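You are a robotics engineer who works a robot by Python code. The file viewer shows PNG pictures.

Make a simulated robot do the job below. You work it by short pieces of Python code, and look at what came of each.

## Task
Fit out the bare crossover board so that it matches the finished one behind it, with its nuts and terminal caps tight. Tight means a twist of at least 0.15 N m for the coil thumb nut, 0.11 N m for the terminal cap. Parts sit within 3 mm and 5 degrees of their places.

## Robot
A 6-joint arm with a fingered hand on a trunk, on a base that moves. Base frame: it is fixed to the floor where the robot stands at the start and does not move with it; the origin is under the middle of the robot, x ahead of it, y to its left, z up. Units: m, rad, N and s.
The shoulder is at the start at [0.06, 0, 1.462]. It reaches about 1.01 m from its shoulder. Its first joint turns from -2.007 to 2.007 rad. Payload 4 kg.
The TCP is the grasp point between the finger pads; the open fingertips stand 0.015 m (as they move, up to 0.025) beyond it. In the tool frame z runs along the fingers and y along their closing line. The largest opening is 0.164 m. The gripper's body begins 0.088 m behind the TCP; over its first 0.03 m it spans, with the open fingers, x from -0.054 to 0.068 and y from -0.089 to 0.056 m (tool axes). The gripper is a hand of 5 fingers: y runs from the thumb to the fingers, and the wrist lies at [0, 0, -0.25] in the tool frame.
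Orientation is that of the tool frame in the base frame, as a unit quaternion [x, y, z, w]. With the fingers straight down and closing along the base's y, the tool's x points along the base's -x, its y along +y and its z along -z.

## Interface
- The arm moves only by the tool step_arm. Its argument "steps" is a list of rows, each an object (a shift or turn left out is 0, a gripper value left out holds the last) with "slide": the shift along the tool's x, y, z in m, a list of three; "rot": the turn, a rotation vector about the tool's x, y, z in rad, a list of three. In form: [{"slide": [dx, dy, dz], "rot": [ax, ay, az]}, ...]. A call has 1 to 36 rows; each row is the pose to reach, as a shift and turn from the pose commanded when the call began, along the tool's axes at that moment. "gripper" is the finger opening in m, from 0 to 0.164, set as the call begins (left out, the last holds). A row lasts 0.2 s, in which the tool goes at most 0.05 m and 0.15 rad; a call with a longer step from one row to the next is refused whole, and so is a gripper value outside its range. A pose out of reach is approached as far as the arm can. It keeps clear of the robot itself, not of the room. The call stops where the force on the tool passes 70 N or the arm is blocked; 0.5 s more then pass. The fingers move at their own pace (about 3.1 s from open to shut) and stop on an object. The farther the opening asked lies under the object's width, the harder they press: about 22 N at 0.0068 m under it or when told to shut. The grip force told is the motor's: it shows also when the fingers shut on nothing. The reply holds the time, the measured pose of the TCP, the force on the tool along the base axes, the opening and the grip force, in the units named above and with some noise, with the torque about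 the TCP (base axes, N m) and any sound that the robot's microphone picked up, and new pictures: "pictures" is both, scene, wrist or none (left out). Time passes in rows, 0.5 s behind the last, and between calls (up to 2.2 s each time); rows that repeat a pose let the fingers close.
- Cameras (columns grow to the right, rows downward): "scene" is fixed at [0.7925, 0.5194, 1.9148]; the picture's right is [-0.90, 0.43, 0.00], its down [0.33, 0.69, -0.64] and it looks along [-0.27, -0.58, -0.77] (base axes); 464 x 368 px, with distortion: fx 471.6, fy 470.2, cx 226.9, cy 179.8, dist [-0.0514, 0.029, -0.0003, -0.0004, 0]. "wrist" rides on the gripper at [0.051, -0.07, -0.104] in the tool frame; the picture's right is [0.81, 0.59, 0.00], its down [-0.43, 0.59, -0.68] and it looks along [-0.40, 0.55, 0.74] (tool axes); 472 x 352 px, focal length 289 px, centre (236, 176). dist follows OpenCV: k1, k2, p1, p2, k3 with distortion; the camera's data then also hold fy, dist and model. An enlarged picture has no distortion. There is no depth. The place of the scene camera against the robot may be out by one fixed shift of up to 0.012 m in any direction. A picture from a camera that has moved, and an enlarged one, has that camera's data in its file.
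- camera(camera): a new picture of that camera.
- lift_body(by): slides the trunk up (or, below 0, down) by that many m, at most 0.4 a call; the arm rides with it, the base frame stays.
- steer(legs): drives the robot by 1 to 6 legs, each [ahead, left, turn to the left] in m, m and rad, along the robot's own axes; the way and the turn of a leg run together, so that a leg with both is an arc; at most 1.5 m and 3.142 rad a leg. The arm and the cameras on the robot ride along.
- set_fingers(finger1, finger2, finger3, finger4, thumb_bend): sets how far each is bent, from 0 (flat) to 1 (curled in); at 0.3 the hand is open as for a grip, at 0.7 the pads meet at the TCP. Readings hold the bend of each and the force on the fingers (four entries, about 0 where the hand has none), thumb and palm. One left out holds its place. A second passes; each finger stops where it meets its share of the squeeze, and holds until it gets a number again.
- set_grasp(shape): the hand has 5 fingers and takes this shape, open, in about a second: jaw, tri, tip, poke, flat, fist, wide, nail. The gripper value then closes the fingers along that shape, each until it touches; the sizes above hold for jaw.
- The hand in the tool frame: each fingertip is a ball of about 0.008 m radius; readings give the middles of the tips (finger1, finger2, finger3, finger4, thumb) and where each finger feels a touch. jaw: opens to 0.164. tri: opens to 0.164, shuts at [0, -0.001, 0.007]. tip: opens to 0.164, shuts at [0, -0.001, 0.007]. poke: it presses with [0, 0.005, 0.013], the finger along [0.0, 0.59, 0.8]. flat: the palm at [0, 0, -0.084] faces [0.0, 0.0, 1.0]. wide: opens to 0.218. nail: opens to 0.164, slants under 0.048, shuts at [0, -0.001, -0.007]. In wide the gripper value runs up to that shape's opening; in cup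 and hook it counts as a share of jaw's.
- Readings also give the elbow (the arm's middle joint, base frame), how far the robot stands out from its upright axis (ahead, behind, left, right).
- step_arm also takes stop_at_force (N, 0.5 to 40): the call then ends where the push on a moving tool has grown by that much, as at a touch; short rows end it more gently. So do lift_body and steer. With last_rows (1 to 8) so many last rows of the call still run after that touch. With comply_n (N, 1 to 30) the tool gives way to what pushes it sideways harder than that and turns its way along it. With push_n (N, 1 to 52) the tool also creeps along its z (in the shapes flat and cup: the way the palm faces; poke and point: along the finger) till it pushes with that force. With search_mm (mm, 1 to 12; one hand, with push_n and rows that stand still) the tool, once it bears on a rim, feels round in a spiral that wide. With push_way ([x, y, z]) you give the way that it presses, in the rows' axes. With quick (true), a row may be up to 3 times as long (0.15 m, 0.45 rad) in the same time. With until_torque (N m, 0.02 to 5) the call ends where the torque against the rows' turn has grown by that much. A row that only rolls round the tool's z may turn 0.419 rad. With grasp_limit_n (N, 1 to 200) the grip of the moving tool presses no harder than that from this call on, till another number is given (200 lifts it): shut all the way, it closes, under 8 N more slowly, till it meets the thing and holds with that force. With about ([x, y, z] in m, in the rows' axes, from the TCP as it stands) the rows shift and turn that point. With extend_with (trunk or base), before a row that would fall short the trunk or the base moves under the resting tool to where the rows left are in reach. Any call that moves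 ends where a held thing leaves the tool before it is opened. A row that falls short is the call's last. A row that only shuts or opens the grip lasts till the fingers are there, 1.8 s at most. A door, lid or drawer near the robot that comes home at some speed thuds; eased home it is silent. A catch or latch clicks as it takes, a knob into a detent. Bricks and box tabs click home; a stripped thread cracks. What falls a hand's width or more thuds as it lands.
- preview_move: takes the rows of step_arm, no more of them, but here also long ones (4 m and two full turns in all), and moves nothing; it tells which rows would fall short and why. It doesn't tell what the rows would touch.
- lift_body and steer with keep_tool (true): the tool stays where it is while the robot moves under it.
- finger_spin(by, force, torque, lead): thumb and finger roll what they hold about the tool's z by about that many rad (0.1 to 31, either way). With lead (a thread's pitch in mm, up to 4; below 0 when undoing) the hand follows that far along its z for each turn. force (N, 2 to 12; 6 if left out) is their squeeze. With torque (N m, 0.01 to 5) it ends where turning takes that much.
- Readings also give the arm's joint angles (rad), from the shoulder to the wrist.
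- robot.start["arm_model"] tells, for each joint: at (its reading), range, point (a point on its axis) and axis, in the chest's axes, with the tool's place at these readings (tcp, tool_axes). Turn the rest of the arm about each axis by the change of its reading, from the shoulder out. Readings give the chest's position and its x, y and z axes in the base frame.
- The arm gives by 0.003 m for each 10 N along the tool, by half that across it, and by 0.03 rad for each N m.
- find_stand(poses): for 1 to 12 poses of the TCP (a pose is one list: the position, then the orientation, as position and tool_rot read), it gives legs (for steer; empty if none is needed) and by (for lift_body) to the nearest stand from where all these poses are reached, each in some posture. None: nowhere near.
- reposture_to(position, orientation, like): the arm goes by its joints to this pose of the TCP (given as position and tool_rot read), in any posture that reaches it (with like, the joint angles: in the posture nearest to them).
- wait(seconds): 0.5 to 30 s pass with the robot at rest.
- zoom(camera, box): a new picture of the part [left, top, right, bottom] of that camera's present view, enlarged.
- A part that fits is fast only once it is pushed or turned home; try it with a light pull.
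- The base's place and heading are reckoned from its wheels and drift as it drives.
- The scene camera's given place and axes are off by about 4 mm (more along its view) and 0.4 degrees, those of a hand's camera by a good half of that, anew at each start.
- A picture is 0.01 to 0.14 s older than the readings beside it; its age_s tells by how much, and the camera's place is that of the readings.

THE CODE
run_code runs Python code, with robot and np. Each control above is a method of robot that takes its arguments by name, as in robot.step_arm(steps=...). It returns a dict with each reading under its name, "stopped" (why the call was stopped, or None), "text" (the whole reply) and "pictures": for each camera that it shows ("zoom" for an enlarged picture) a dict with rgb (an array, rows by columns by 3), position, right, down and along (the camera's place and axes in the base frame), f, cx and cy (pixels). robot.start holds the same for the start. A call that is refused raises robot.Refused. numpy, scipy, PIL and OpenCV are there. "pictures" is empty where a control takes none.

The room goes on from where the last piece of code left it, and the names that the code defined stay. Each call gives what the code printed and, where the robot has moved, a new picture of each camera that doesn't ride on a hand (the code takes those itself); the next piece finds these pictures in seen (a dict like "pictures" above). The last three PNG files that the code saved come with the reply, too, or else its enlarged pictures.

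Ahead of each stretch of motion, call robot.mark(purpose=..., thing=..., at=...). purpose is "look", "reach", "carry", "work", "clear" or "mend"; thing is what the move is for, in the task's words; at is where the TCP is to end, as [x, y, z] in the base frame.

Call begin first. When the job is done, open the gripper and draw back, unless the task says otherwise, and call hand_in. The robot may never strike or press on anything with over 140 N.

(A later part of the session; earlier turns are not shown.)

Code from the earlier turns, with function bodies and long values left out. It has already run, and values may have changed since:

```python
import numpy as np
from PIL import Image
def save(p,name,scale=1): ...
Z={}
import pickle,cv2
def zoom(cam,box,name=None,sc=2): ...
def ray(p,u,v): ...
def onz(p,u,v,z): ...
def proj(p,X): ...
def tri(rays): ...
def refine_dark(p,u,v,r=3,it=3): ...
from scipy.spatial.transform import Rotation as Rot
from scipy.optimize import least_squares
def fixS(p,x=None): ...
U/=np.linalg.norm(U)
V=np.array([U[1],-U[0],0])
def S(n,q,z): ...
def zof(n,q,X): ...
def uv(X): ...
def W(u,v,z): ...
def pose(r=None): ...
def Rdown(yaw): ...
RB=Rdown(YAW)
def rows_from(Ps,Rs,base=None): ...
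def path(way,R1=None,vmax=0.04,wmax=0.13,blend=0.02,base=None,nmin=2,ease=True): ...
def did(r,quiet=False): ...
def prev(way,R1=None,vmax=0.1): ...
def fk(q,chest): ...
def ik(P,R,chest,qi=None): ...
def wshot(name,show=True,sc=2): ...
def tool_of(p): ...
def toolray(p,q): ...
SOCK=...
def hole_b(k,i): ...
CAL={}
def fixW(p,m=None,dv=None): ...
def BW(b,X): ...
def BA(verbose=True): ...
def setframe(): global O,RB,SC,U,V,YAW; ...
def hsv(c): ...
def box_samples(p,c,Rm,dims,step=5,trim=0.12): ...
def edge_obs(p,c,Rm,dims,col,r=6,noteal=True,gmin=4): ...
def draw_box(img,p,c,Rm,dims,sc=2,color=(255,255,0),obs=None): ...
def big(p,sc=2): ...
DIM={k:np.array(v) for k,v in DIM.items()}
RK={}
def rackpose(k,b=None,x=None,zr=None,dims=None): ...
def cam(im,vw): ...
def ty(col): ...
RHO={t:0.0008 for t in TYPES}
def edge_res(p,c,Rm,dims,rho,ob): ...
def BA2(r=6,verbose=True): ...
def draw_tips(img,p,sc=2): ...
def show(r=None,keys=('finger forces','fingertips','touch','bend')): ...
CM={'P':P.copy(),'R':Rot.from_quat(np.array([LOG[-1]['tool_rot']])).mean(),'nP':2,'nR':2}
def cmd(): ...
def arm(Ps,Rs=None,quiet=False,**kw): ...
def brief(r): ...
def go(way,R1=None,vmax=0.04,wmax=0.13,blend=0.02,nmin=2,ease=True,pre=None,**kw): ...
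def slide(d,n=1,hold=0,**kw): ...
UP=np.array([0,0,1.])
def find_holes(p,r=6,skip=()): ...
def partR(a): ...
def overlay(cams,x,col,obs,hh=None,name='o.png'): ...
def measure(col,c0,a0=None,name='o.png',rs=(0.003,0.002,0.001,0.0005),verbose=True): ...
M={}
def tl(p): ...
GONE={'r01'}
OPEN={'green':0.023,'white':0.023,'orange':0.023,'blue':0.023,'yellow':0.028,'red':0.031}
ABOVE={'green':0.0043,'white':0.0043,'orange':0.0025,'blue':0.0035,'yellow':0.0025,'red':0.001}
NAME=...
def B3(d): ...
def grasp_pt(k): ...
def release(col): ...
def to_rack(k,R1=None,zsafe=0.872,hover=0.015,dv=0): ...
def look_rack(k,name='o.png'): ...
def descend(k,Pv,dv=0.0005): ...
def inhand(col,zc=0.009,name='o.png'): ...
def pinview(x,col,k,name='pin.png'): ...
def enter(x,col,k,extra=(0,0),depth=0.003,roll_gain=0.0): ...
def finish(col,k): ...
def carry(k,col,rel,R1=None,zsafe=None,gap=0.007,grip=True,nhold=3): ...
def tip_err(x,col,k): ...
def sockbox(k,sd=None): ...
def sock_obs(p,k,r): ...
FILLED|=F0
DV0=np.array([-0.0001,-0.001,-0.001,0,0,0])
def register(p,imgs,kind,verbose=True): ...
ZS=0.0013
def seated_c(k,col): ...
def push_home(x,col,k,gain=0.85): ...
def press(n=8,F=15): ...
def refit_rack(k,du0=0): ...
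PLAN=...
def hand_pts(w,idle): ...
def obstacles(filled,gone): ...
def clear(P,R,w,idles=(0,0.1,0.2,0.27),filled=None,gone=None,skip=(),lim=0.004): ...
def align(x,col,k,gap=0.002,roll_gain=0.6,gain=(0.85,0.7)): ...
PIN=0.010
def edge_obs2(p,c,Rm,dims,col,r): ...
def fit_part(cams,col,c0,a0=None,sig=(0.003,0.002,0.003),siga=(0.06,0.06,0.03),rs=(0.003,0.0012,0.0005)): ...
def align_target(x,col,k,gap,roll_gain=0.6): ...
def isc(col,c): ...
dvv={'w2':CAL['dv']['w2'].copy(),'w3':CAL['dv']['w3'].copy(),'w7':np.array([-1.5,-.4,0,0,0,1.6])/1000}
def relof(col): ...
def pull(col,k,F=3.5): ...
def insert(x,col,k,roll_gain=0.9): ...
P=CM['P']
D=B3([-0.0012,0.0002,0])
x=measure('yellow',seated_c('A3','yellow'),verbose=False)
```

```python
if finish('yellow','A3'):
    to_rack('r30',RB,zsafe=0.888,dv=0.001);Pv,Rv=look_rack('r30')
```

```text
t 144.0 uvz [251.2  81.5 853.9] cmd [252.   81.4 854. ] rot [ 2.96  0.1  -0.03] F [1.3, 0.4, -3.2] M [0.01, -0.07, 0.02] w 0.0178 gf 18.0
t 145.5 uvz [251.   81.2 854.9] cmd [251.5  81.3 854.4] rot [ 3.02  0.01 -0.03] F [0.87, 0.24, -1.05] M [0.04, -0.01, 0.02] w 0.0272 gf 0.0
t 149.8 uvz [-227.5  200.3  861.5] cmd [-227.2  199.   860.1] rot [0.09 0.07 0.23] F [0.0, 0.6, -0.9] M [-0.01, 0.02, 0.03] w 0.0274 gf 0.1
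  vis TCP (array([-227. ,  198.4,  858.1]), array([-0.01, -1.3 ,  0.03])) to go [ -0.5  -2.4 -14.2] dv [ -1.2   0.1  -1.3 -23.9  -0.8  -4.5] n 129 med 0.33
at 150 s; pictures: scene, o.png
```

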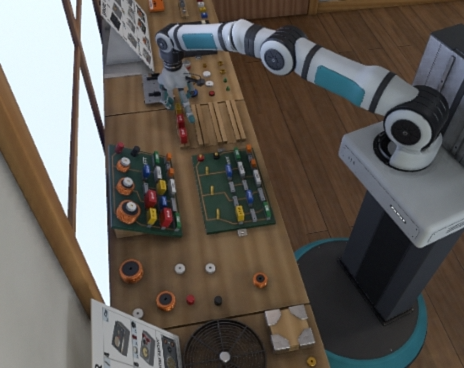

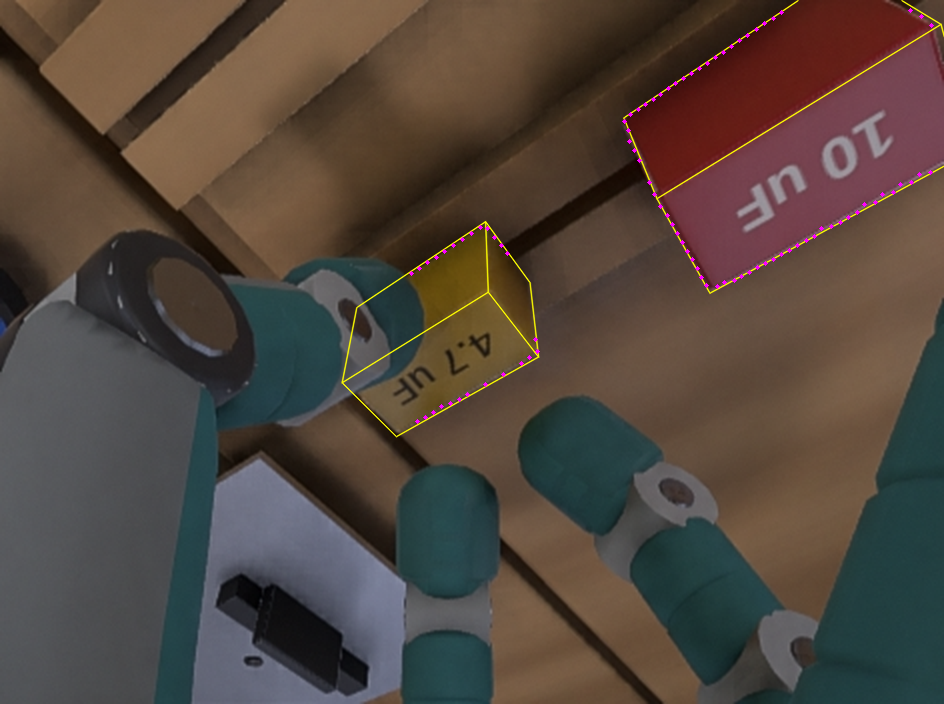

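```python
def look_rack(k,name='o.png'):
    wa=zoom('wrist',[160,55,340,189]);wf=zoom('wrist',[70,0,420,261]);t=np.array([-0.0005,-0.001,-0.001])
    mk=lambda a,t:fixW(a,None,np.r_[t,0,0,0.001])
    for rr in(0.003,0.0015,0.0008):
        EO=[]
        for a in(wa,wf):
            p=mk(a,t)
            for j in RK:
                if j in GONE or (a is wa and j!=k): continue
                c,Rm=rackpose(j);col=RK[j]['col'];dep=(c-p['position'])@p['along']
                if dep<0.06: continue
                ob=edge_obs(p,c,Rm,DIM[col],col,r=max(2,int(rr*p['f']/dep)))
                if ob is not None and len(ob[0])>=6: EO.append((a,c,Rm,col,ob,1.0 if j==k else 3.0))
        def f(t): return np.r_[np.concatenate([edge_res(mk(a,t),c,Rm,DIM[col],RHO[ty(col)],ob)/w for a,c,Rm,col,ob,w in EO]),np.tile((t+0.0008)/0.002,4)]
        s=least_squares(f,t,loss='soft_l1',x_scale=0.001);t=s.x
    p=mk(wf,t);img=big(p)
    for j in RK:
        if j not in GONE:
            c,Rm=rackpose(j)
            if (c-p['position'])@p['along']>0.06: draw_box(img,p,c,Rm,DIM[RK[j]['col']])
    for a,c,Rm,col,ob,w in EO:
        if a is wf:
            for q in ob[1]: cv2.circle(img,(int(q[0]*2),int(q[1]*2)),2,(255,0,255),-1)
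    Image.fromarray(img).save(name)
    Pv,Rv=tool_of(p)
    print('  vis TCP',tl(p),'to go',(np.array([(grasp_pt(k)-Pv)@a for a in(U,V,UP)])*1000).round(1),'dv',(t*1000).round(1),'n',sum(len(e[4][0]) for e in EO),'med',np.median(np.abs(s.fun)).round(2))
    return Pv,Rot.from_matrix(Rv)
Pv,Rv=look_rack('r30')
```

```text
vis TCP (array([-227.5,  198.3,  858.9]), array([0.39, 0.  , 0.35])) to go [  0.   -2.4 -14.9] dv [-1.4 -0.5 -0.7] n 140 med 0.32
at 150 s; pictures: o.png
```

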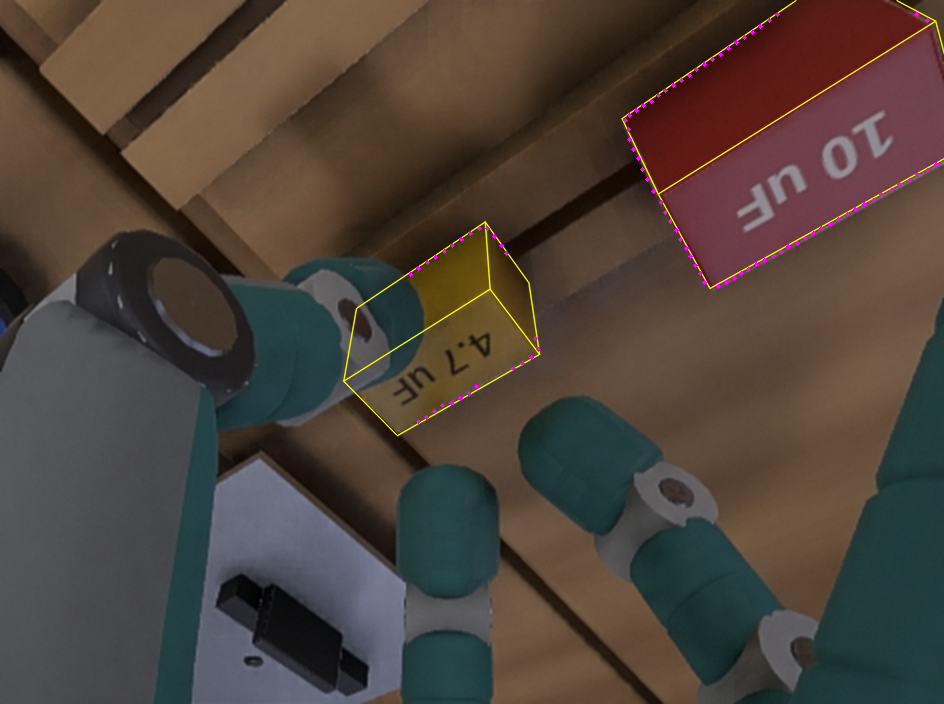

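```python
descend('r30',Pv,dv=0.0018);GONE.add('r30')
c0=carry('B2','yellow',relof('yellow')-V*0.0005,RB,zsafe=0.900,nhold=4);show()
x=measure('yellow',c0);pinview(x,'yellow','B2')
```

```text
t 150.7 uvz [-226.2  198.1  843.8] cmd [-226.9  198.3  844.8] rot [0.18 0.14 0.23] F [0.7, -0.9, 0.1] M [-0.04, -0.04, 0.01] w 0.0274 gf 0.1
  rows 20
t 156.3 uvz [140.7  42.3 870.2] cmd [142.   42.  870.4] rot [0.09 0.07 0.23] F [0.5, 0.8, -0.7] M [0.02, -0.03, -0.04] w 0.016 gf 18.0
    finger forces [0.0, 9.6, 9.8, 0.0, 19.6, 0.0]
    fingertips [[0.089, -0.0288, 0.0051], [0.0087, 0.0117, 0.0067], [-0.0078, 0.0113, 0.0054], [-0.089, -0.0283, 0.0047], [0.0004, -0.0153, 0.0058]]
    touch [None, [0.0085, 0.0071, 0.006], [-0.0083, 0.0067, 0.0053], None, [0.0002, -0.0094, 0.0062]]
    bend [0.27, 0.67, 0.67, 0.27, 0.66]
  reg W [3, 5] 157 [ 0.2  -2.41 -1.97 -1.49 -0.87  0.56] med 0.12
  reg S [6] 0 [-0.15 -0.13  0.04  0.    0.    0.  ] med 0.13
  part [139.8  41.4 855. ] tip [139.2  41.8 831.5] deg [-0.86  1.37 -0.07] sd [0.06 0.09 0.12] [0.4 0.5 0.3] n [36, 26] med 0.14 rel [ -2.2  -0.6 -15.4]
at 156 s; pictures: scene, o.png, pin.png
```

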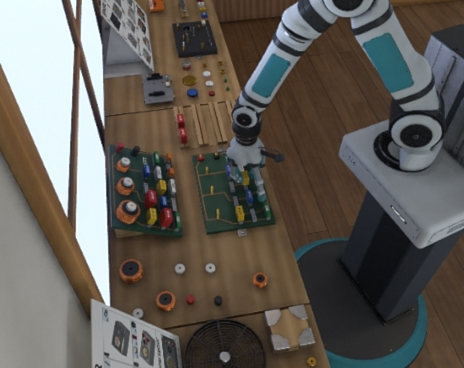

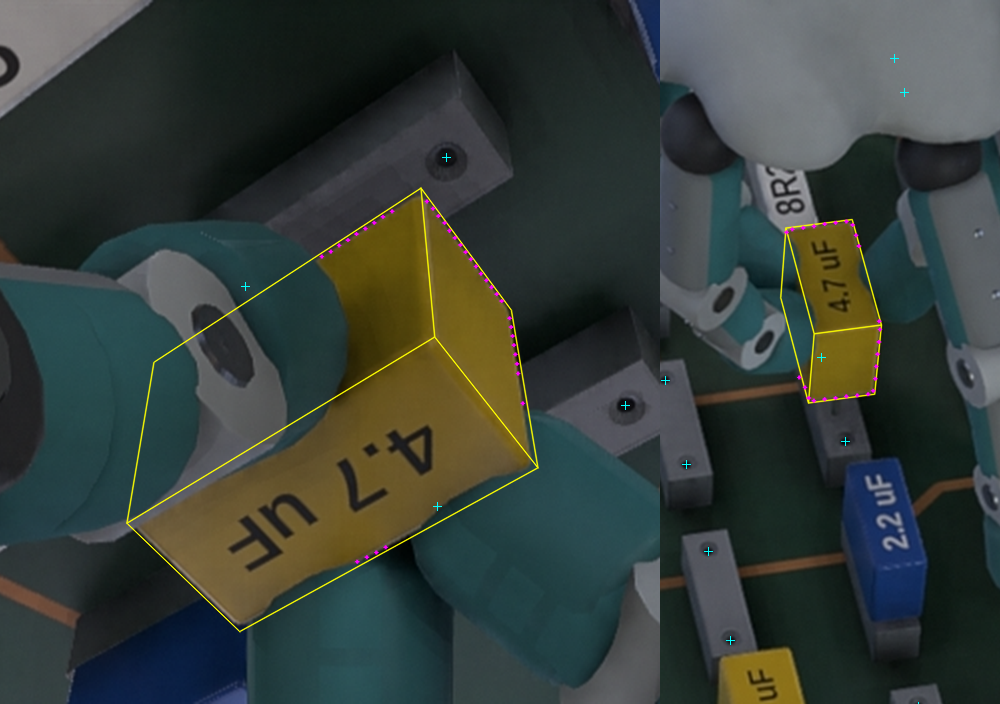

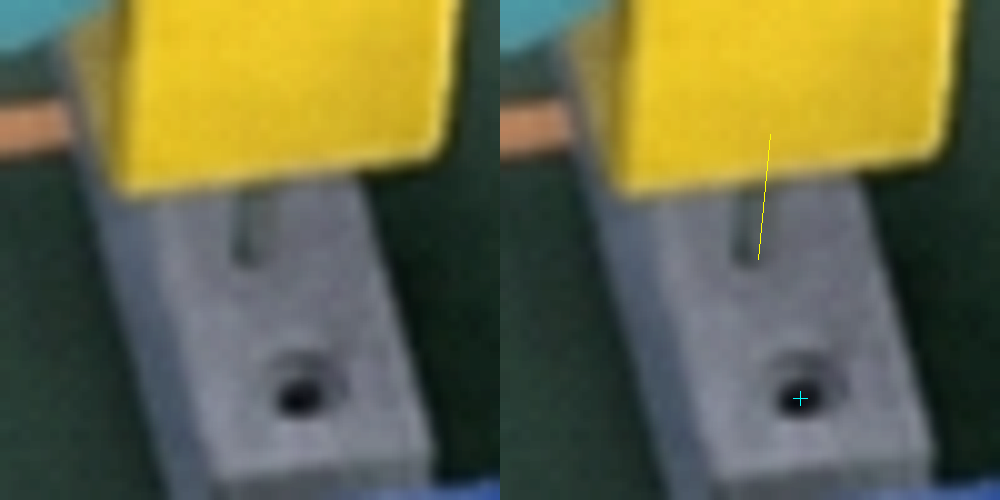

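```python
def push_home(x,col,k,gain=0.55):
    e=tip_err(x,col,k)/1000
    r=enter(x,col,k,extra=e*(1-gain))
    x=measure(col,x[:3]-UP*0.004,x[3:],verbose=False)
    tipz=(x[:3]+partR(x[3:])@np.array([0,0,-DIM[col][2]/2-PIN]))[2]
    if r['ft_force'][2]>4.5 and tipz>0.8228: pinview(x,col,k);return x,False
    r=press();x=measure(col,seated_c(k,col),verbose=False)
    dz=(x[2]-seated_c(k,col)[2])*1000;print('  over seat',round(dz,2))
    return x,('snap' in r['text'] and dz<1.2)
x,ok=insert(x,'yellow','B2');print(ok)
```

```text
t 157.1 uvz [144.1  40.4 864.4] cmd [144.3  40.7 865.2] rot [0.09 0.07 0.23] F [-0.1, 0.8, 0.4] M [0.0, -0.02, -0.01] w 0.0157 gf 17.5
  part [142.6  39.4 850.1] tip [142.   39.9 826.6] deg [-1.06  1.48 -0.02] sd [0.06 0.08 0.13] [0.3 0.4 0.3] n [40, 26] med 0.12 rel [ -1.7  -1.3 -15.1]
  tip error [ 0.  -0.1]
t 158.1 uvz [144.5  40.8 861. ] cmd [144.4  40.8 860.3] rot [ 0.16 -0.02  0.23] F [-0.3, 0.7, 1.6] M [-0.02, 0.02, 0.03] w 0.0158 gf 18.1
  part [142.8  39.3 846.5] tip [142.4  39.7 822.9] deg [-0.92  1.09 -0.01] sd [0.07 0.08 0.13] [0.4 0.5 0.4] n [40, 25] med 0.13 rel [ -1.6  -1.5 -13.8]
t 159.9 uvz [142.5  41.8 851.3] cmd [142.5  41.8 851.3] rot [0.   0.   0.23] F [-0.51, -0.16, 7.62] M [0.05, 0.08, -0.03] w 0.0165 gf 18.1
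    heard: snap
  part [142.5  39.8 838.1] tip [142.3  39.9 814.6] deg [-0.37  0.45  0.14] sd [0.06 0.08 0.14] [0.4 0.5 0.3] n [42, 25] med 0.16 rel [ 0.  -2.  -7.7]
  over seat 0.05
True
at 160 s; pictures: scene, pin.png, o.png
```

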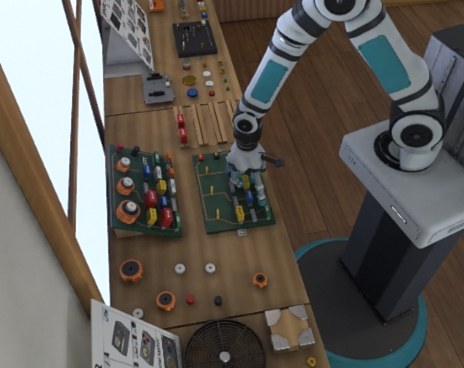

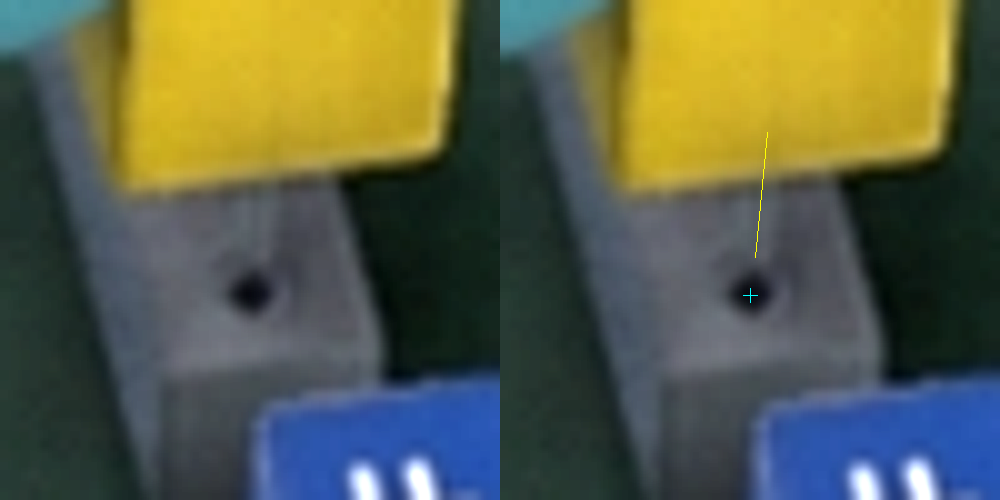

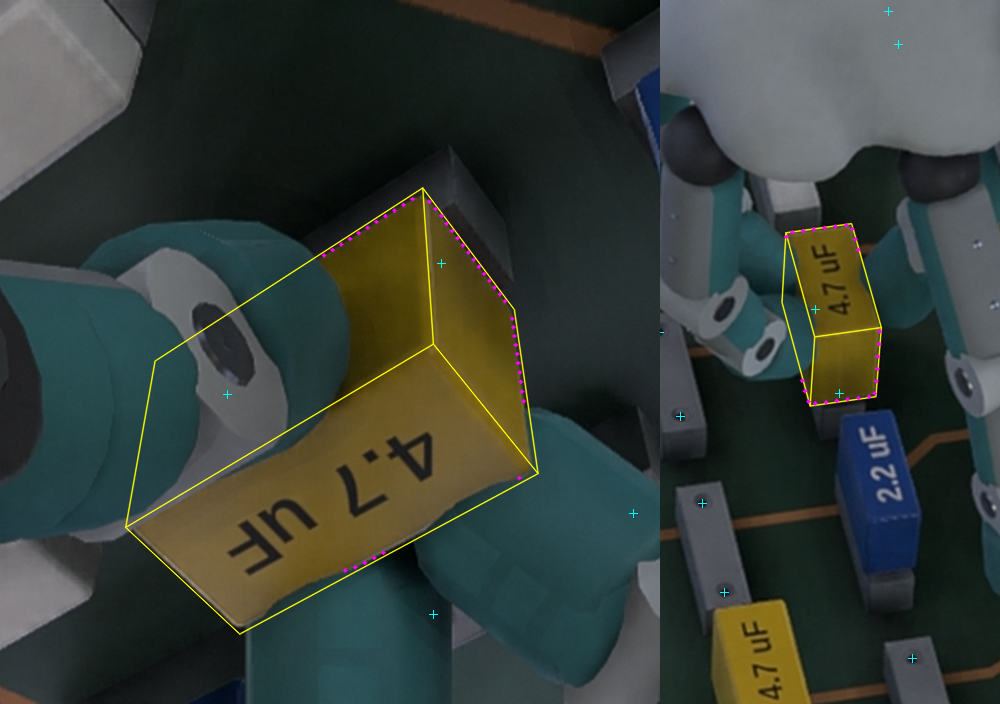

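```python
print('finished board near corners',uv(S('a2',(797,706),0.8018)),uv(S('a',(592,165),0.812)))
print('wedge',uv(S('a2',(28,714),0.8018)))
DIM['red']=np.array([0.0398,0.0198,0.0339]);RHO['red']=0.0009
if finish('yellow','B2'):
    to_rack('r32',RB,zsafe=0.888,dv=0.001);Pv,Rv=look_rack('r32')
```

```text
finished board near corners [0.2786 0.2516 0.8018] [-0.0256  0.2469  0.812 ]
wedge [0.2483 0.4272 0.8018]
t 160.6 uvz [144.6  41.5 853.8] cmd [142.5  41.8 853.8] rot [ 0.16 -0.02  0.23] F [-0.8, -2.5, -4.6] M [0.01, 0.03, 0.04] w 0.0166 gf 18.2
t 162.9 uvz [144.8  41.3 853.9] cmd [143.6  41.5 853.8] rot [0.09 0.07 0.23] F [0.27, -0.21, -0.17] M [-0.01, 0.02, 0.01] w 0.0293 gf 0.2
t 166.0 uvz [-90.1 196.9 868.9] cmd [-90.7 197.6 866.1] rot [ 0.    0.   -0.28] F [0.0, 0.9, -0.1] M [0.01, 0.0, -0.01] w 0.0293 gf 0.2
  vis TCP (array([-91. , 196.6, 865.9]), array([ 0.28, -0.05, -0.05])) to go [ -0.5  -1.  -16.5] dv [ 1.2 -2.8 -3.6] n 107 med 0.2
at 166 s; pictures: scene, o.png
```

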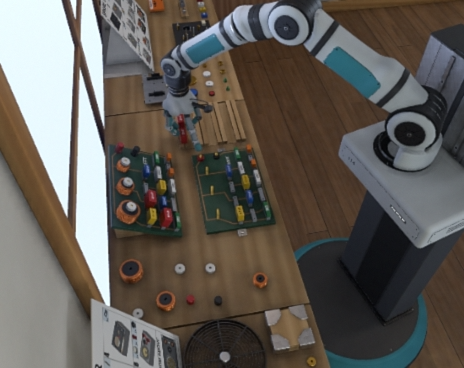

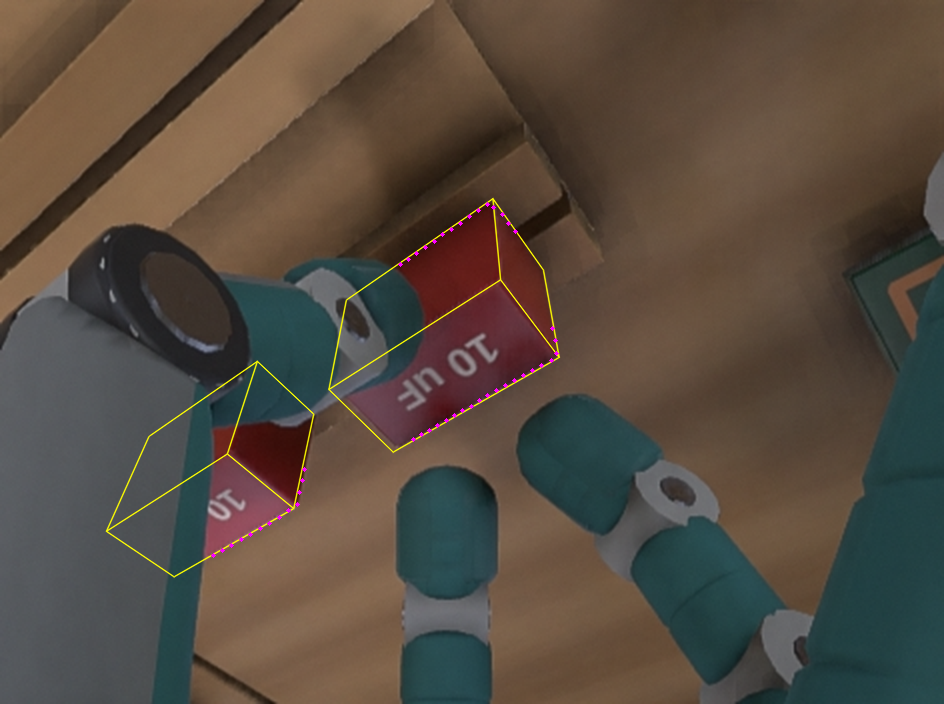

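```python
def descend(k,Pv,dv=0.0005,**kw):
    D=grasp_pt(k)+V*dv-Pv;P=CM['P'];Dl=D*[1,1,0]
    arm([P+Dl+UP*D[2]*0.25,P+Dl+UP*D[2]*0.75,P+D],**kw)
descend('r32',Pv+UP*0.0007,dv=0.0023,gripper=0.033);show(keys=('touch',));GONE.add('r32')
c0=carry('A2','red',relof('red')-V*0.0005,RB,zsafe=0.909,nhold=4);show()
x=measure('red',c0);pinview(x,'red','A2')
```

```text
t 167.1 uvz [-90.7 198.8 851.5] cmd [-91.1 198.9 849.5] rot [ 0.    0.   -0.28] F [0.2, -0.1, 0.1] M [-0.01, 0.05, 0.01] w 0.0346 gf 0.1
  rows 18
t 172.2 uvz [198.4  81.3 873.9] cmd [197.7  81.8 875.3] rot [-0.02 -0.16 -0.28] F [0.1, 0.0, -0.4] M [-0.02, 0.0, 0.0] w 0.021 gf 18.1
    finger forces [0.0, 8.3, 11.1, 0.0, 19.6, 0.0]
    fingertips [[0.089, -0.0287, 0.0048], [0.0085, 0.013, 0.0046], [-0.0088, 0.0131, 0.0057], [-0.089, -0.0291, 0.0048], [0.0007, -0.0178, 0.0064]]
    touch [None, [0.0095, 0.0081, 0.0056], [-0.0093, 0.0076, 0.0063], None, [0.0002, -0.0133, 0.0062]]
    bend [0.27, 0.67, 0.67, 0.27, 0.64]
  reg W [0, 1] 45 [ 0.02 -1.94 -1.08 -0.27 -0.03  0.58] med 0.08
  reg S [3] 0 [ 0.23 -0.11  0.    0.    0.    0.  ] med 0.1
  part [199.6  78.7 857.2] tip [199.9  78.7 830.2] deg [-0.09 -0.79 -0.87] sd [0.05 0.08 0.11] [0.2 0.3 0.2] n [77, 35] med 0.34 rel [  1.9  -3.1 -18.1]
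at 172 s; pictures: scene, o.png, pin.png
```

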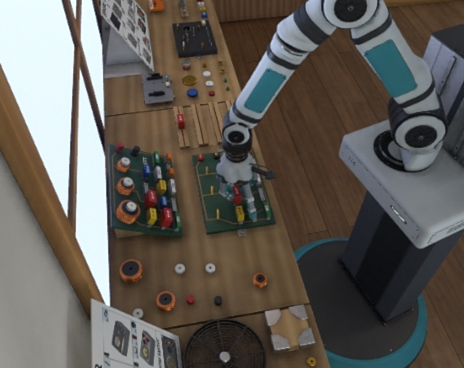

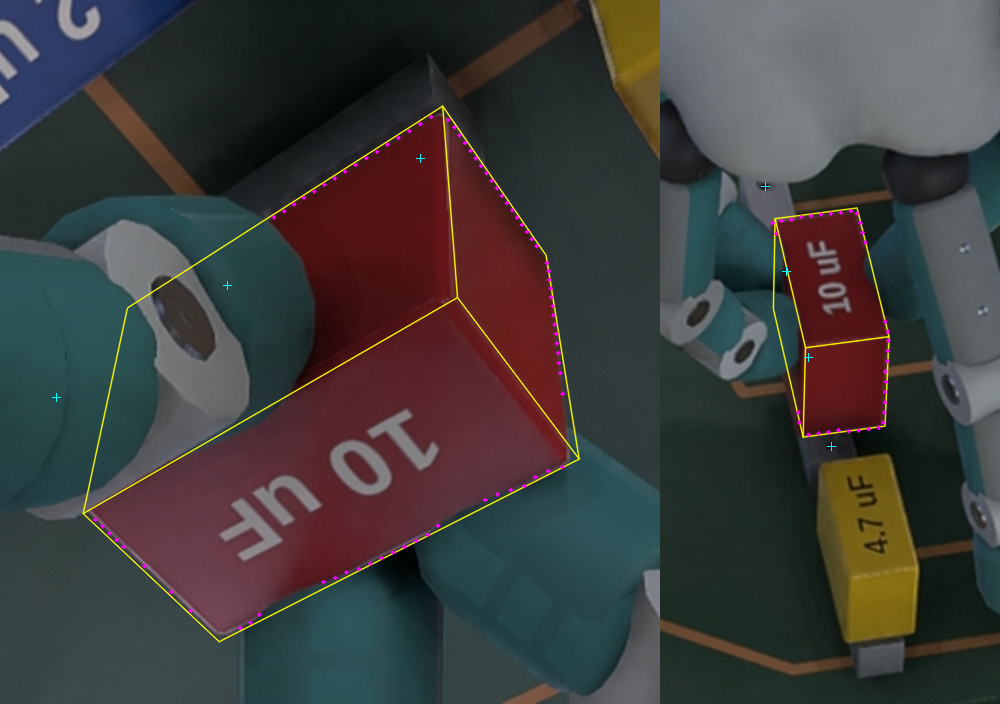

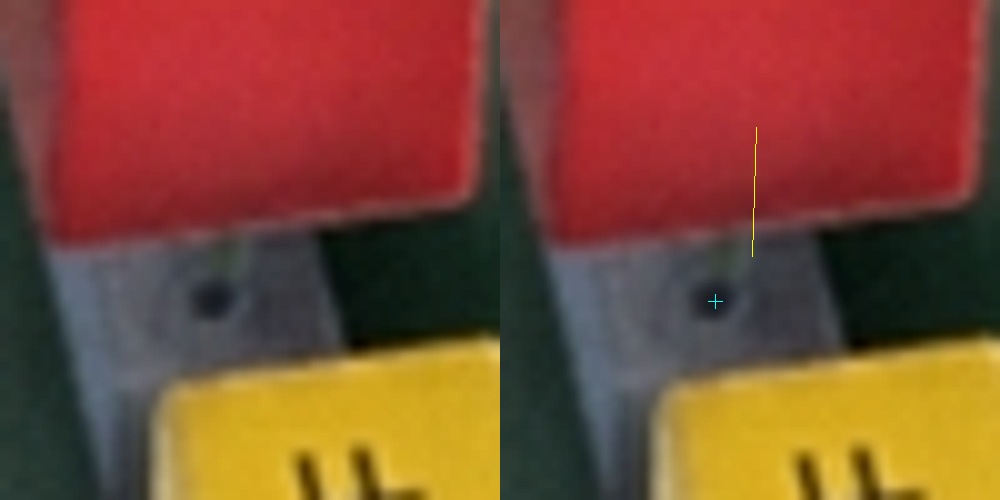

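```python
def register(p,imgs,kind,verbose=True):
    base=[fixS(a,CAL['sc']) if kind=='S' else a for a in imgs]
    def mk(a,dv):
        if kind=='W': return fixW(a,None,dv)
        q=dict(a);q['position']=a['position']+dv[:3];return q
    d0=DV0 if kind=='W' else np.zeros(6);dv=d0.copy();RBm=np.c_[U,-V,UP]
    for rr in((0.0025,0.0012,0.0006) if kind=='W' else (0.001,)):
        hh=[find_holes(mk(a,dv),r=max(2,int(rr*a['f']/(0.15 if kind=='W' else 1.45)))) for a in base]
        EO=[(a,k,sock_obs(mk(a,dv),k,rr)) for a in base for k in SOCK] if kind=='W' else []
        EO=[e for e in EO if e[2] is not None];PO=[]
        for a in base if kind=='W' else []:
            p=mk(a,dv)
            for k in FILLED:
                col=PLAN[k];c=seated_c(k,col);dep=(c-p['position'])@p['along']
                if dep<0.06 or col=='white': continue
                ob=edge_obs(p,c,RBm,DIM[col],col,r=max(2,int(rr*p['f']/dep)))
                if ob is not None and len(ob[0])>=6: PO.append((a,c,col,ob))
        def f(dv):
            cm={id(a):mk(a,dv) for a in base}
            res=[(proj(cm[id(a)],BW(CAL['b'],hole_b(k,i)))-q)/0.5 for a,h in zip(base,hh) for k,i,q in h]
            res+=[edge_res(cm[id(a)],*sockbox(k),0.0003,ob)/1.2 for a,k,ob in EO]
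            res+=[edge_res(cm[id(a)],c,RBm,DIM[col],RHO[ty(col)],ob)/4 for a,c,col,ob in PO]
            return np.r_[np.concatenate(res) if res else [],np.tile(np.r_[(dv-d0)[:3]/0.001,dv[3:]/0.0015]/3,9)]
        s=least_squares(f,dv,loss='soft_l1',x_scale=0.001);s=least_squares(f,s.x,loss='cauchy',x_scale=0.001);dv=s.x
    if verbose: print('  reg',kind,[len(h) for h in hh],sum(len(e[2][0]) for e in EO),sum(len(e[3][0]) for e in PO),(dv*1000).round(2),'med',round(float(np.median(np.abs(s.fun[:-54]))),2) if len(s.fun)>54 else None)
    return [mk(a,dv) for a in base],dv,hh
x=measure('red',x[:3])
sets=[([M['cw'][0],M['cs'][0]],x.copy())]
for k in('r31','r32'):
    c,Rm=rackpose(k);sets.append(([cam('c1','S'),fixW(Z['w2b'],None,dvv['w2']),fixW(Z['w7g'],None,dvv['w7'])],np.r_[c,0,0,0]))
dims=DIM['red'].copy();rho=RHO['red'];xs=[s[1] for s in sets]
for it in range(3):
    OB=[[edge_obs2(p,xx[:3],partR(xx[3:]),dims,'red',r=max(2,int(0.001*p['f']/((xx[:3]-p['position'])@p['along'])))) for p in s[0]] for s,xx in zip(sets,xs)]
    def f(z):
        res=[edge_res(p,z[4+6*j:7+6*j],partR(z[7+6*j:10+6*j]),z[:3],z[3],ob)/(0.9 if p['f']<1500 else 0.45) for j,s in enumerate(sets) for p,ob in zip(s[0],OB[j]) if ob is not None]
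        return np.r_[np.concatenate(res),z[7:10]/0.05,z[13:16]/0.003,z[19:22]/0.003,(z[3]-0.001)/0.0003]
    s=least_squares(f,np.r_[dims,rho,np.concatenate(xs)],loss='cauchy',x_scale=0.001);z=s.x;dims=z[:3];rho=z[3];xs=[z[4:10],z[10:16],z[16:22]]
    print(dims*1000,rho*1000,(uv(xs[0][:3])*1000).round(1),np.degrees(xs[0][3:]).round(1),np.median(np.abs(s.fun)),len(s.fun))
DIM['red']=dims.copy();RHO['red']=rho
x=measure('red',xs[0][:3],xs[0][3:]);pinview(x,'red','A2')
q=proj(fixS(robot.start['pictures']['scene'],CAL['sc']),W(0.21,0.08,0.83))
zoom('scene',[int(q[0])-10,int(q[1])-9,int(q[0])+10,int(q[1])+7],'t')
```

```text
reg W [0, 1] 39 170 [ 0.06 -2.06 -1.3  -0.34  0.25  0.04] med 0.11
  reg S [4] 0 0 [-0.06 -0.06  0.02  0.    0.    0.  ] med 0.16
  part [199.5  78.7 857.1] tip [199.8  78.8 830.2] deg [-0.28 -0.67 -0.88] sd [0.05 0.08 0.11] [0.2 0.3 0.2] n [76, 36] med 0.31 rel [  1.8  -3.1 -18.2]
[39.0446 19.5155 33.1664] -0.13567683841635922 [199.5  78.7 856.9] [-0.7 -1.7 -0.6] 0.36912093915057426 329
[39.002  19.3916 33.0063] -0.38693612014945966 [199.5  78.6 857. ] [-0.8 -1.7 -0.8] 0.35336893224148236 321
[38.9802 19.4028 33.0581] -0.2832882576629813 [199.5  78.6 857. ] [-0.7 -1.7 -0.7] 0.38377846822708095 319
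  reg W [0, 1] 43 171 [ 0.06 -2.06 -1.29 -0.32  0.27  0.09] med 0.11
  reg S [3] 0 0 [-0.01 -0.04  0.09  0.    0.    0.  ] med 0.16
  part [199.5  78.6 857. ] tip [200.4  78.9 830.5] deg [-0.61 -1.88 -0.77] sd [0.05 0.06 0.1 ] [0.2 0.2 0.2] n [99, 33] med 0.38 rel [  1.8  -3.2 -18.3]
at 172 s; pictures: o.png, pin.png, t.png
```

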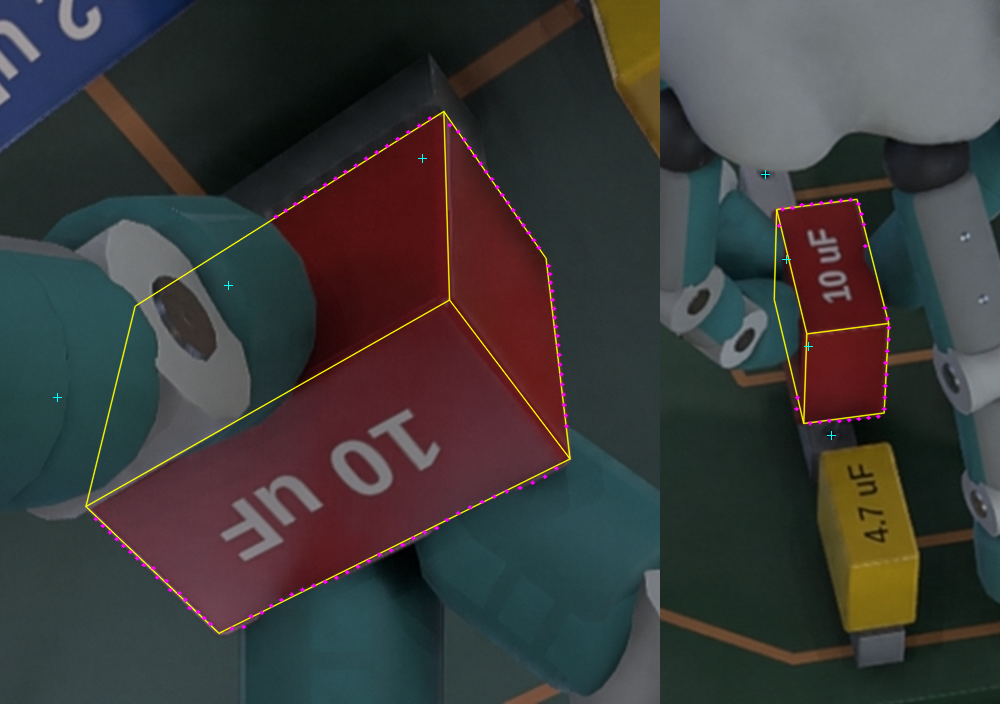

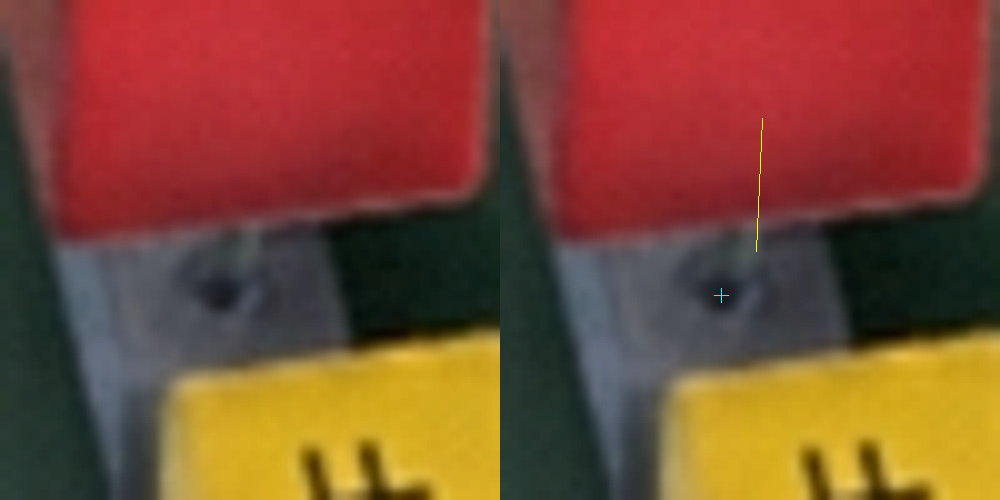

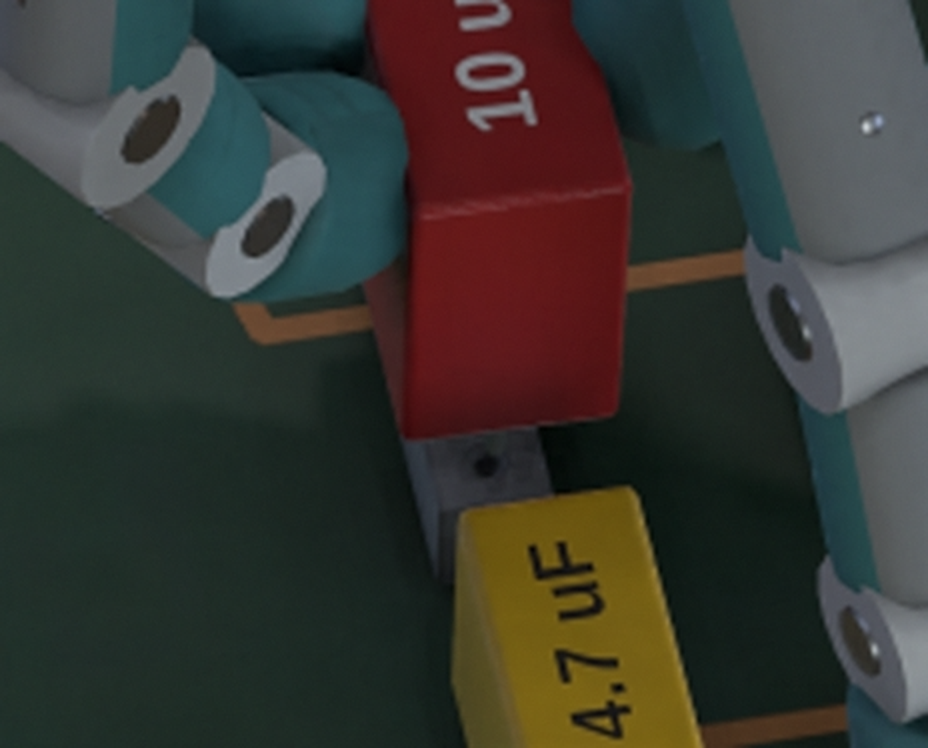

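```python
DIM['red']=np.array([0.0395,0.0196,0.0336]);RHO['red']=0.0005
x=measure('red',x[:3],x[3:]*0.7,verbose=False)
x,ok=insert(x,'red','A2');print(ok)
```

```text
part [199.5  78.6 857.1] tip [200.1  78.8 830.3] deg [-0.37 -1.27 -0.77] sd [0.05 0.07 0.1 ] [0.2 0.3 0.2] n [85, 35] med 0.35 rel [  1.8  -3.2 -18.2]
t 172.9 uvz [195.7  83.2 870.7] cmd [195.2  82.7 871.4] rot [-0.02 -0.16 -0.28] F [0.8, 0.2, -0.9] M [-0.01, 0.0, 0.04] w 0.0207 gf 17.9
  part [196.2  79.6 854. ] tip [196.7  79.7 827.2] deg [-0.23 -1.08 -0.98] sd [0.05 0.06 0.11] [0.2 0.2 0.2] n [85, 33] med 0.39 rel [  1.   -3.1 -17.4]
  tip error [-0.3 -0.3]
t 174.0 uvz [197.2  82.5 867.6] cmd [195.4  82.9 865.7] rot [-0.02 -0.16 -0.03] F [-0.6, 0.6, 3.4] M [0.01, 0.06, 0.05] w 0.0207 gf 18.1
  part [196.2  79.5 849.4] tip [197.   79.2 822.6] deg [ 0.6  -1.79 -0.25] sd [0.05 0.06 0.1 ] [0.2 0.3 0.2] n [88, 33] med 0.37 rel [  0.8  -3.4 -16.3]
t 175.8 uvz [195.6  83.5 859.1] cmd [195.6  83.5 859.1] rot [ 0.07 -0.09 -0.19] F [-0.42, 1.07, 8.36] M [0.01, 0.03, -0.02] w 0.0212 gf 17.9
    heard: snap
  part [197.   79.4 842.4] tip [197.   79.1 815.6] deg [ 0.63 -0.04 -0.33] sd [0.06 0.09 0.13] [0.2 0.3 0.3] n [91, 34] med 0.48 rel [  1.4  -4.1 -11.1]
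  over seat 1.06
True
at 176 s; pictures: scene, pin.png, o.png
```

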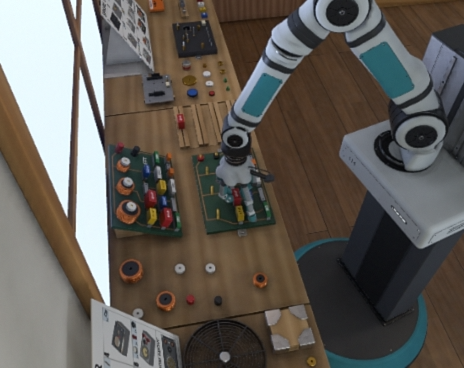

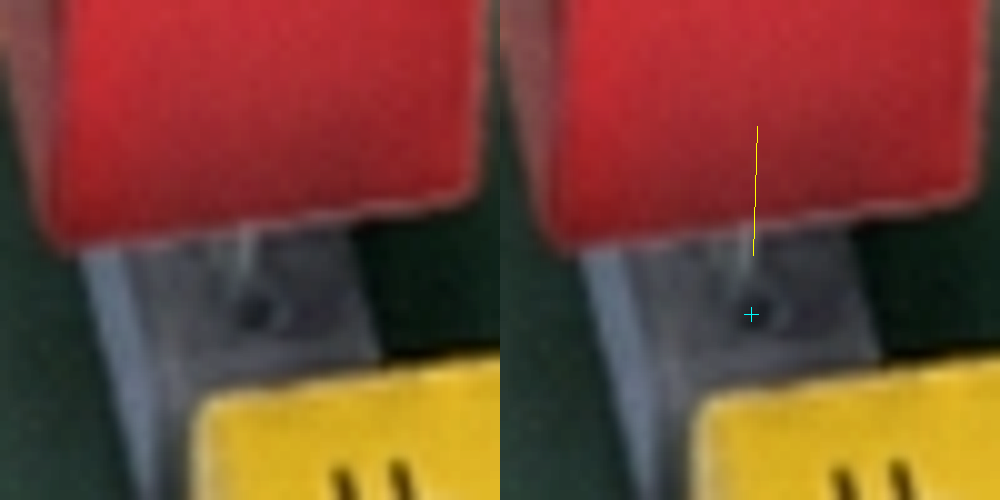

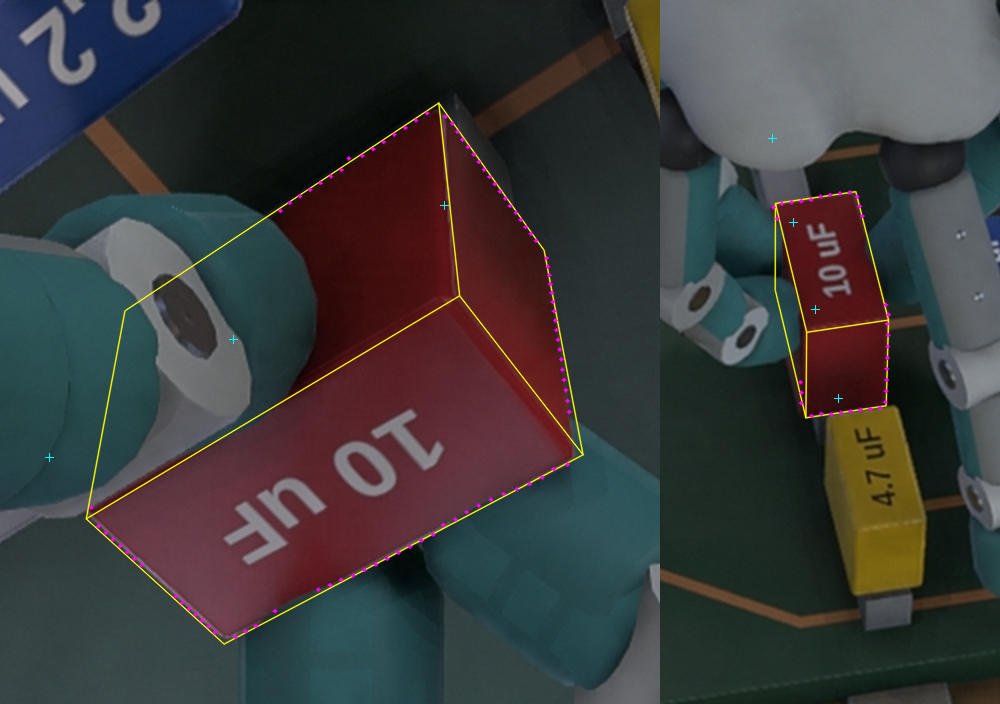

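```python
cams=[M['cw'][0],M['cs'][0]];dims=np.array([0.040,0.020,0.0345]);rho=0.001;a=np.zeros(3)
def cen(d,a): return BW(CAL['b'],np.array([0.197,0.08,ZS]))+partR(a)@np.array([0,0,d[2]/2])
for it in range(3):
    OB=[edge_obs2(p,cen(dims,a),partR(a),dims,'red',r=max(2,int(0.0012*p['f']/((cen(dims,a)-p['position'])@p['along'])))) for p in cams]
    def f(z): return np.r_[np.concatenate([edge_res(p,cen(z[:3],z[4:]),partR(z[4:]),z[:3],z[3],ob)/(0.9 if p['f']<1500 else 0.45) for p,ob in zip(cams,OB)]),np.tile(np.r_[(z[3]-0.001)/0.0005,z[4:]/0.01],3)]
    s=least_squares(f,np.r_[dims,rho,a],loss='soft_l1',x_scale=0.001);dims=s.x[:3];rho=s.x[3];a=s.x[4:]
    print(dims*1000,rho*1000,np.degrees(a),np.median(np.abs(s.fun)))
D_old=DIM['red'].copy();DIM['red']=dims.copy();RHO['red']=rho
overlay(cams,np.r_[cen(dims,a),a],'red',OB,name='o2.png')
x=measure('red',seated_c('A2','red'),verbose=False)
```

```text
[39.4155 20.36   34.4001] 0.9853376450334118 [-0.7003 -0.7779  0.0851] 0.3152617257715473
[39.4943 20.5171 34.2666] 1.068362945535332 [-0.642  -0.9544  0.0303] 0.4422182180333135
[39.4982 20.5486 34.229 ] 1.0486111571258852 [-0.6562 -0.9833 -0.0152] 0.39523467975434673
  part [196.7  79.8 841.9] tip [197.2  79.9 814.8] deg [-0.36 -1.04 -0.05] sd [0.05 0.05 0.09] [0.2 0.2 0.2] n [65, 31] med 0.15 rel [  1.1  -3.7 -11.6]
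at 176 s; pictures: o2.png, o.png
```

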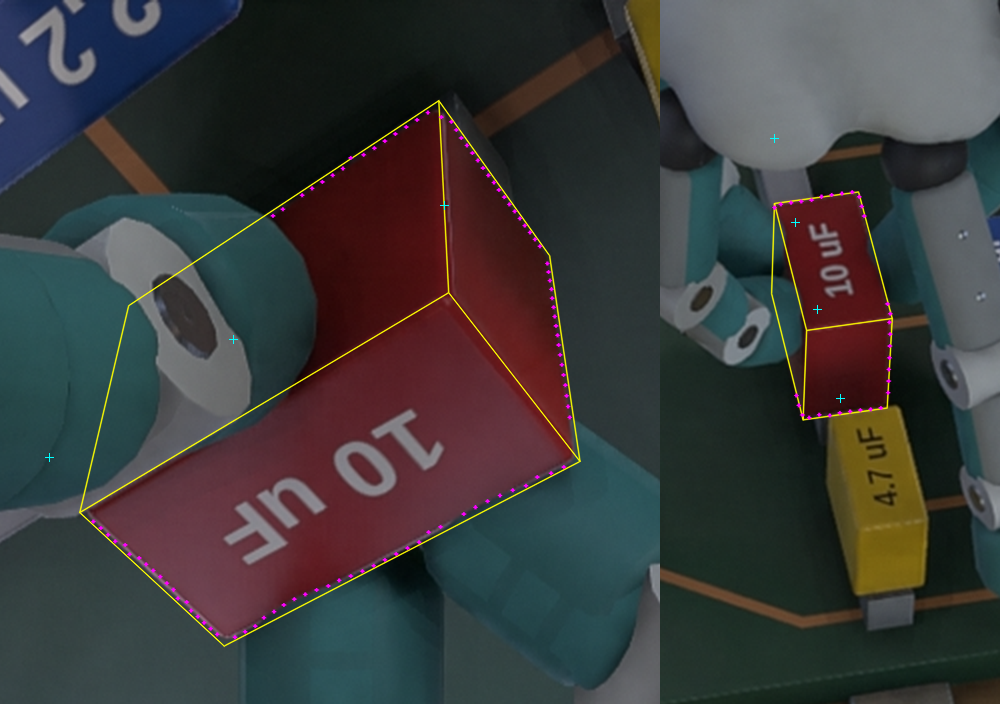

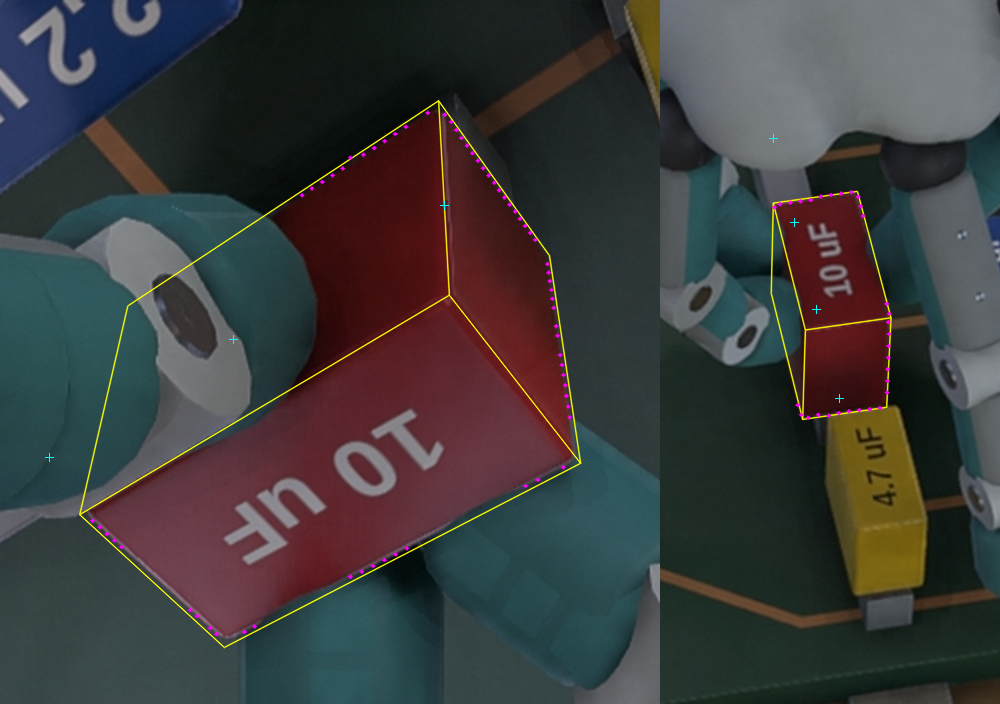

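```python
RK['r31']['x']=np.array([-0.1596,0.1958,0]);OPEN['red']=0.030
for ab in(0.001,0.0025):
    for w in(0.022,0.027,0.03):
        G=seated_c('B4','red')+UP*(DIM['red'][2]/2+ab-0.001)+V*0.0025
        print(ab,w,clear(G,RB,w,(0.1,0.27),FILLED|{'A2'},GONE,skip=('B4','sockB4')))
if finish('red','A2'):
    OPEN['red']=0.033;ABOVE['red']=0.0025
    to_rack('r31',RB,zsafe=0.892,dv=0.001);Pv,Rv=look_rack('r31')
```

```text
0.001 0.022 {'A3': (np.float64(3.6), 'f3', 0.1)}
0.001 0.027 {'A3': (np.float64(2.1), 'f3', 0.27)}
0.001 0.03 {'A3': (np.float64(1.0), 'f2', 0.1)}
0.0025 0.022 {}
0.0025 0.027 {'A3': (np.float64(2.7), 'f2', 0.1)}
0.0025 0.03 {'A3': (np.float64(1.7), 'f2', 0.27)}
t 176.6 uvz [196.9  81.8 859.9] cmd [195.6  83.5 861.6] rot [ 0.07 -0.09 -0.19] F [1.0, 1.0, -4.6] M [0.01, -0.04, -0.01] w 0.0206 gf 18.1
t 178.5 uvz [197.2  81.6 860.1] cmd [196.4  82.6 860.8] rot [ 0.07 -0.09 -0.19] F [0.26, -0.11, -0.42] M [0.01, -0.01, 0.05] w 0.0289 gf 0.0
t 182.3 uvz [-160.5  196.8  869.8] cmd [-159.6  197.7  867.7] rot [ 0.07 -0.09 -0.19] F [1.0, 0.6, -1.4] M [0.02, -0.03, 0.03] w 0.0336 gf 0.0
  vis TCP (array([-159.9,  195.3,  870.4]), array([ 0.28, -0.08, -0.06])) to go [  0.3   0.5 -19.3] dv [-2.  -2.2 -0.4] n 117 med 0.16
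at 182 s; pictures: scene, o.png
```

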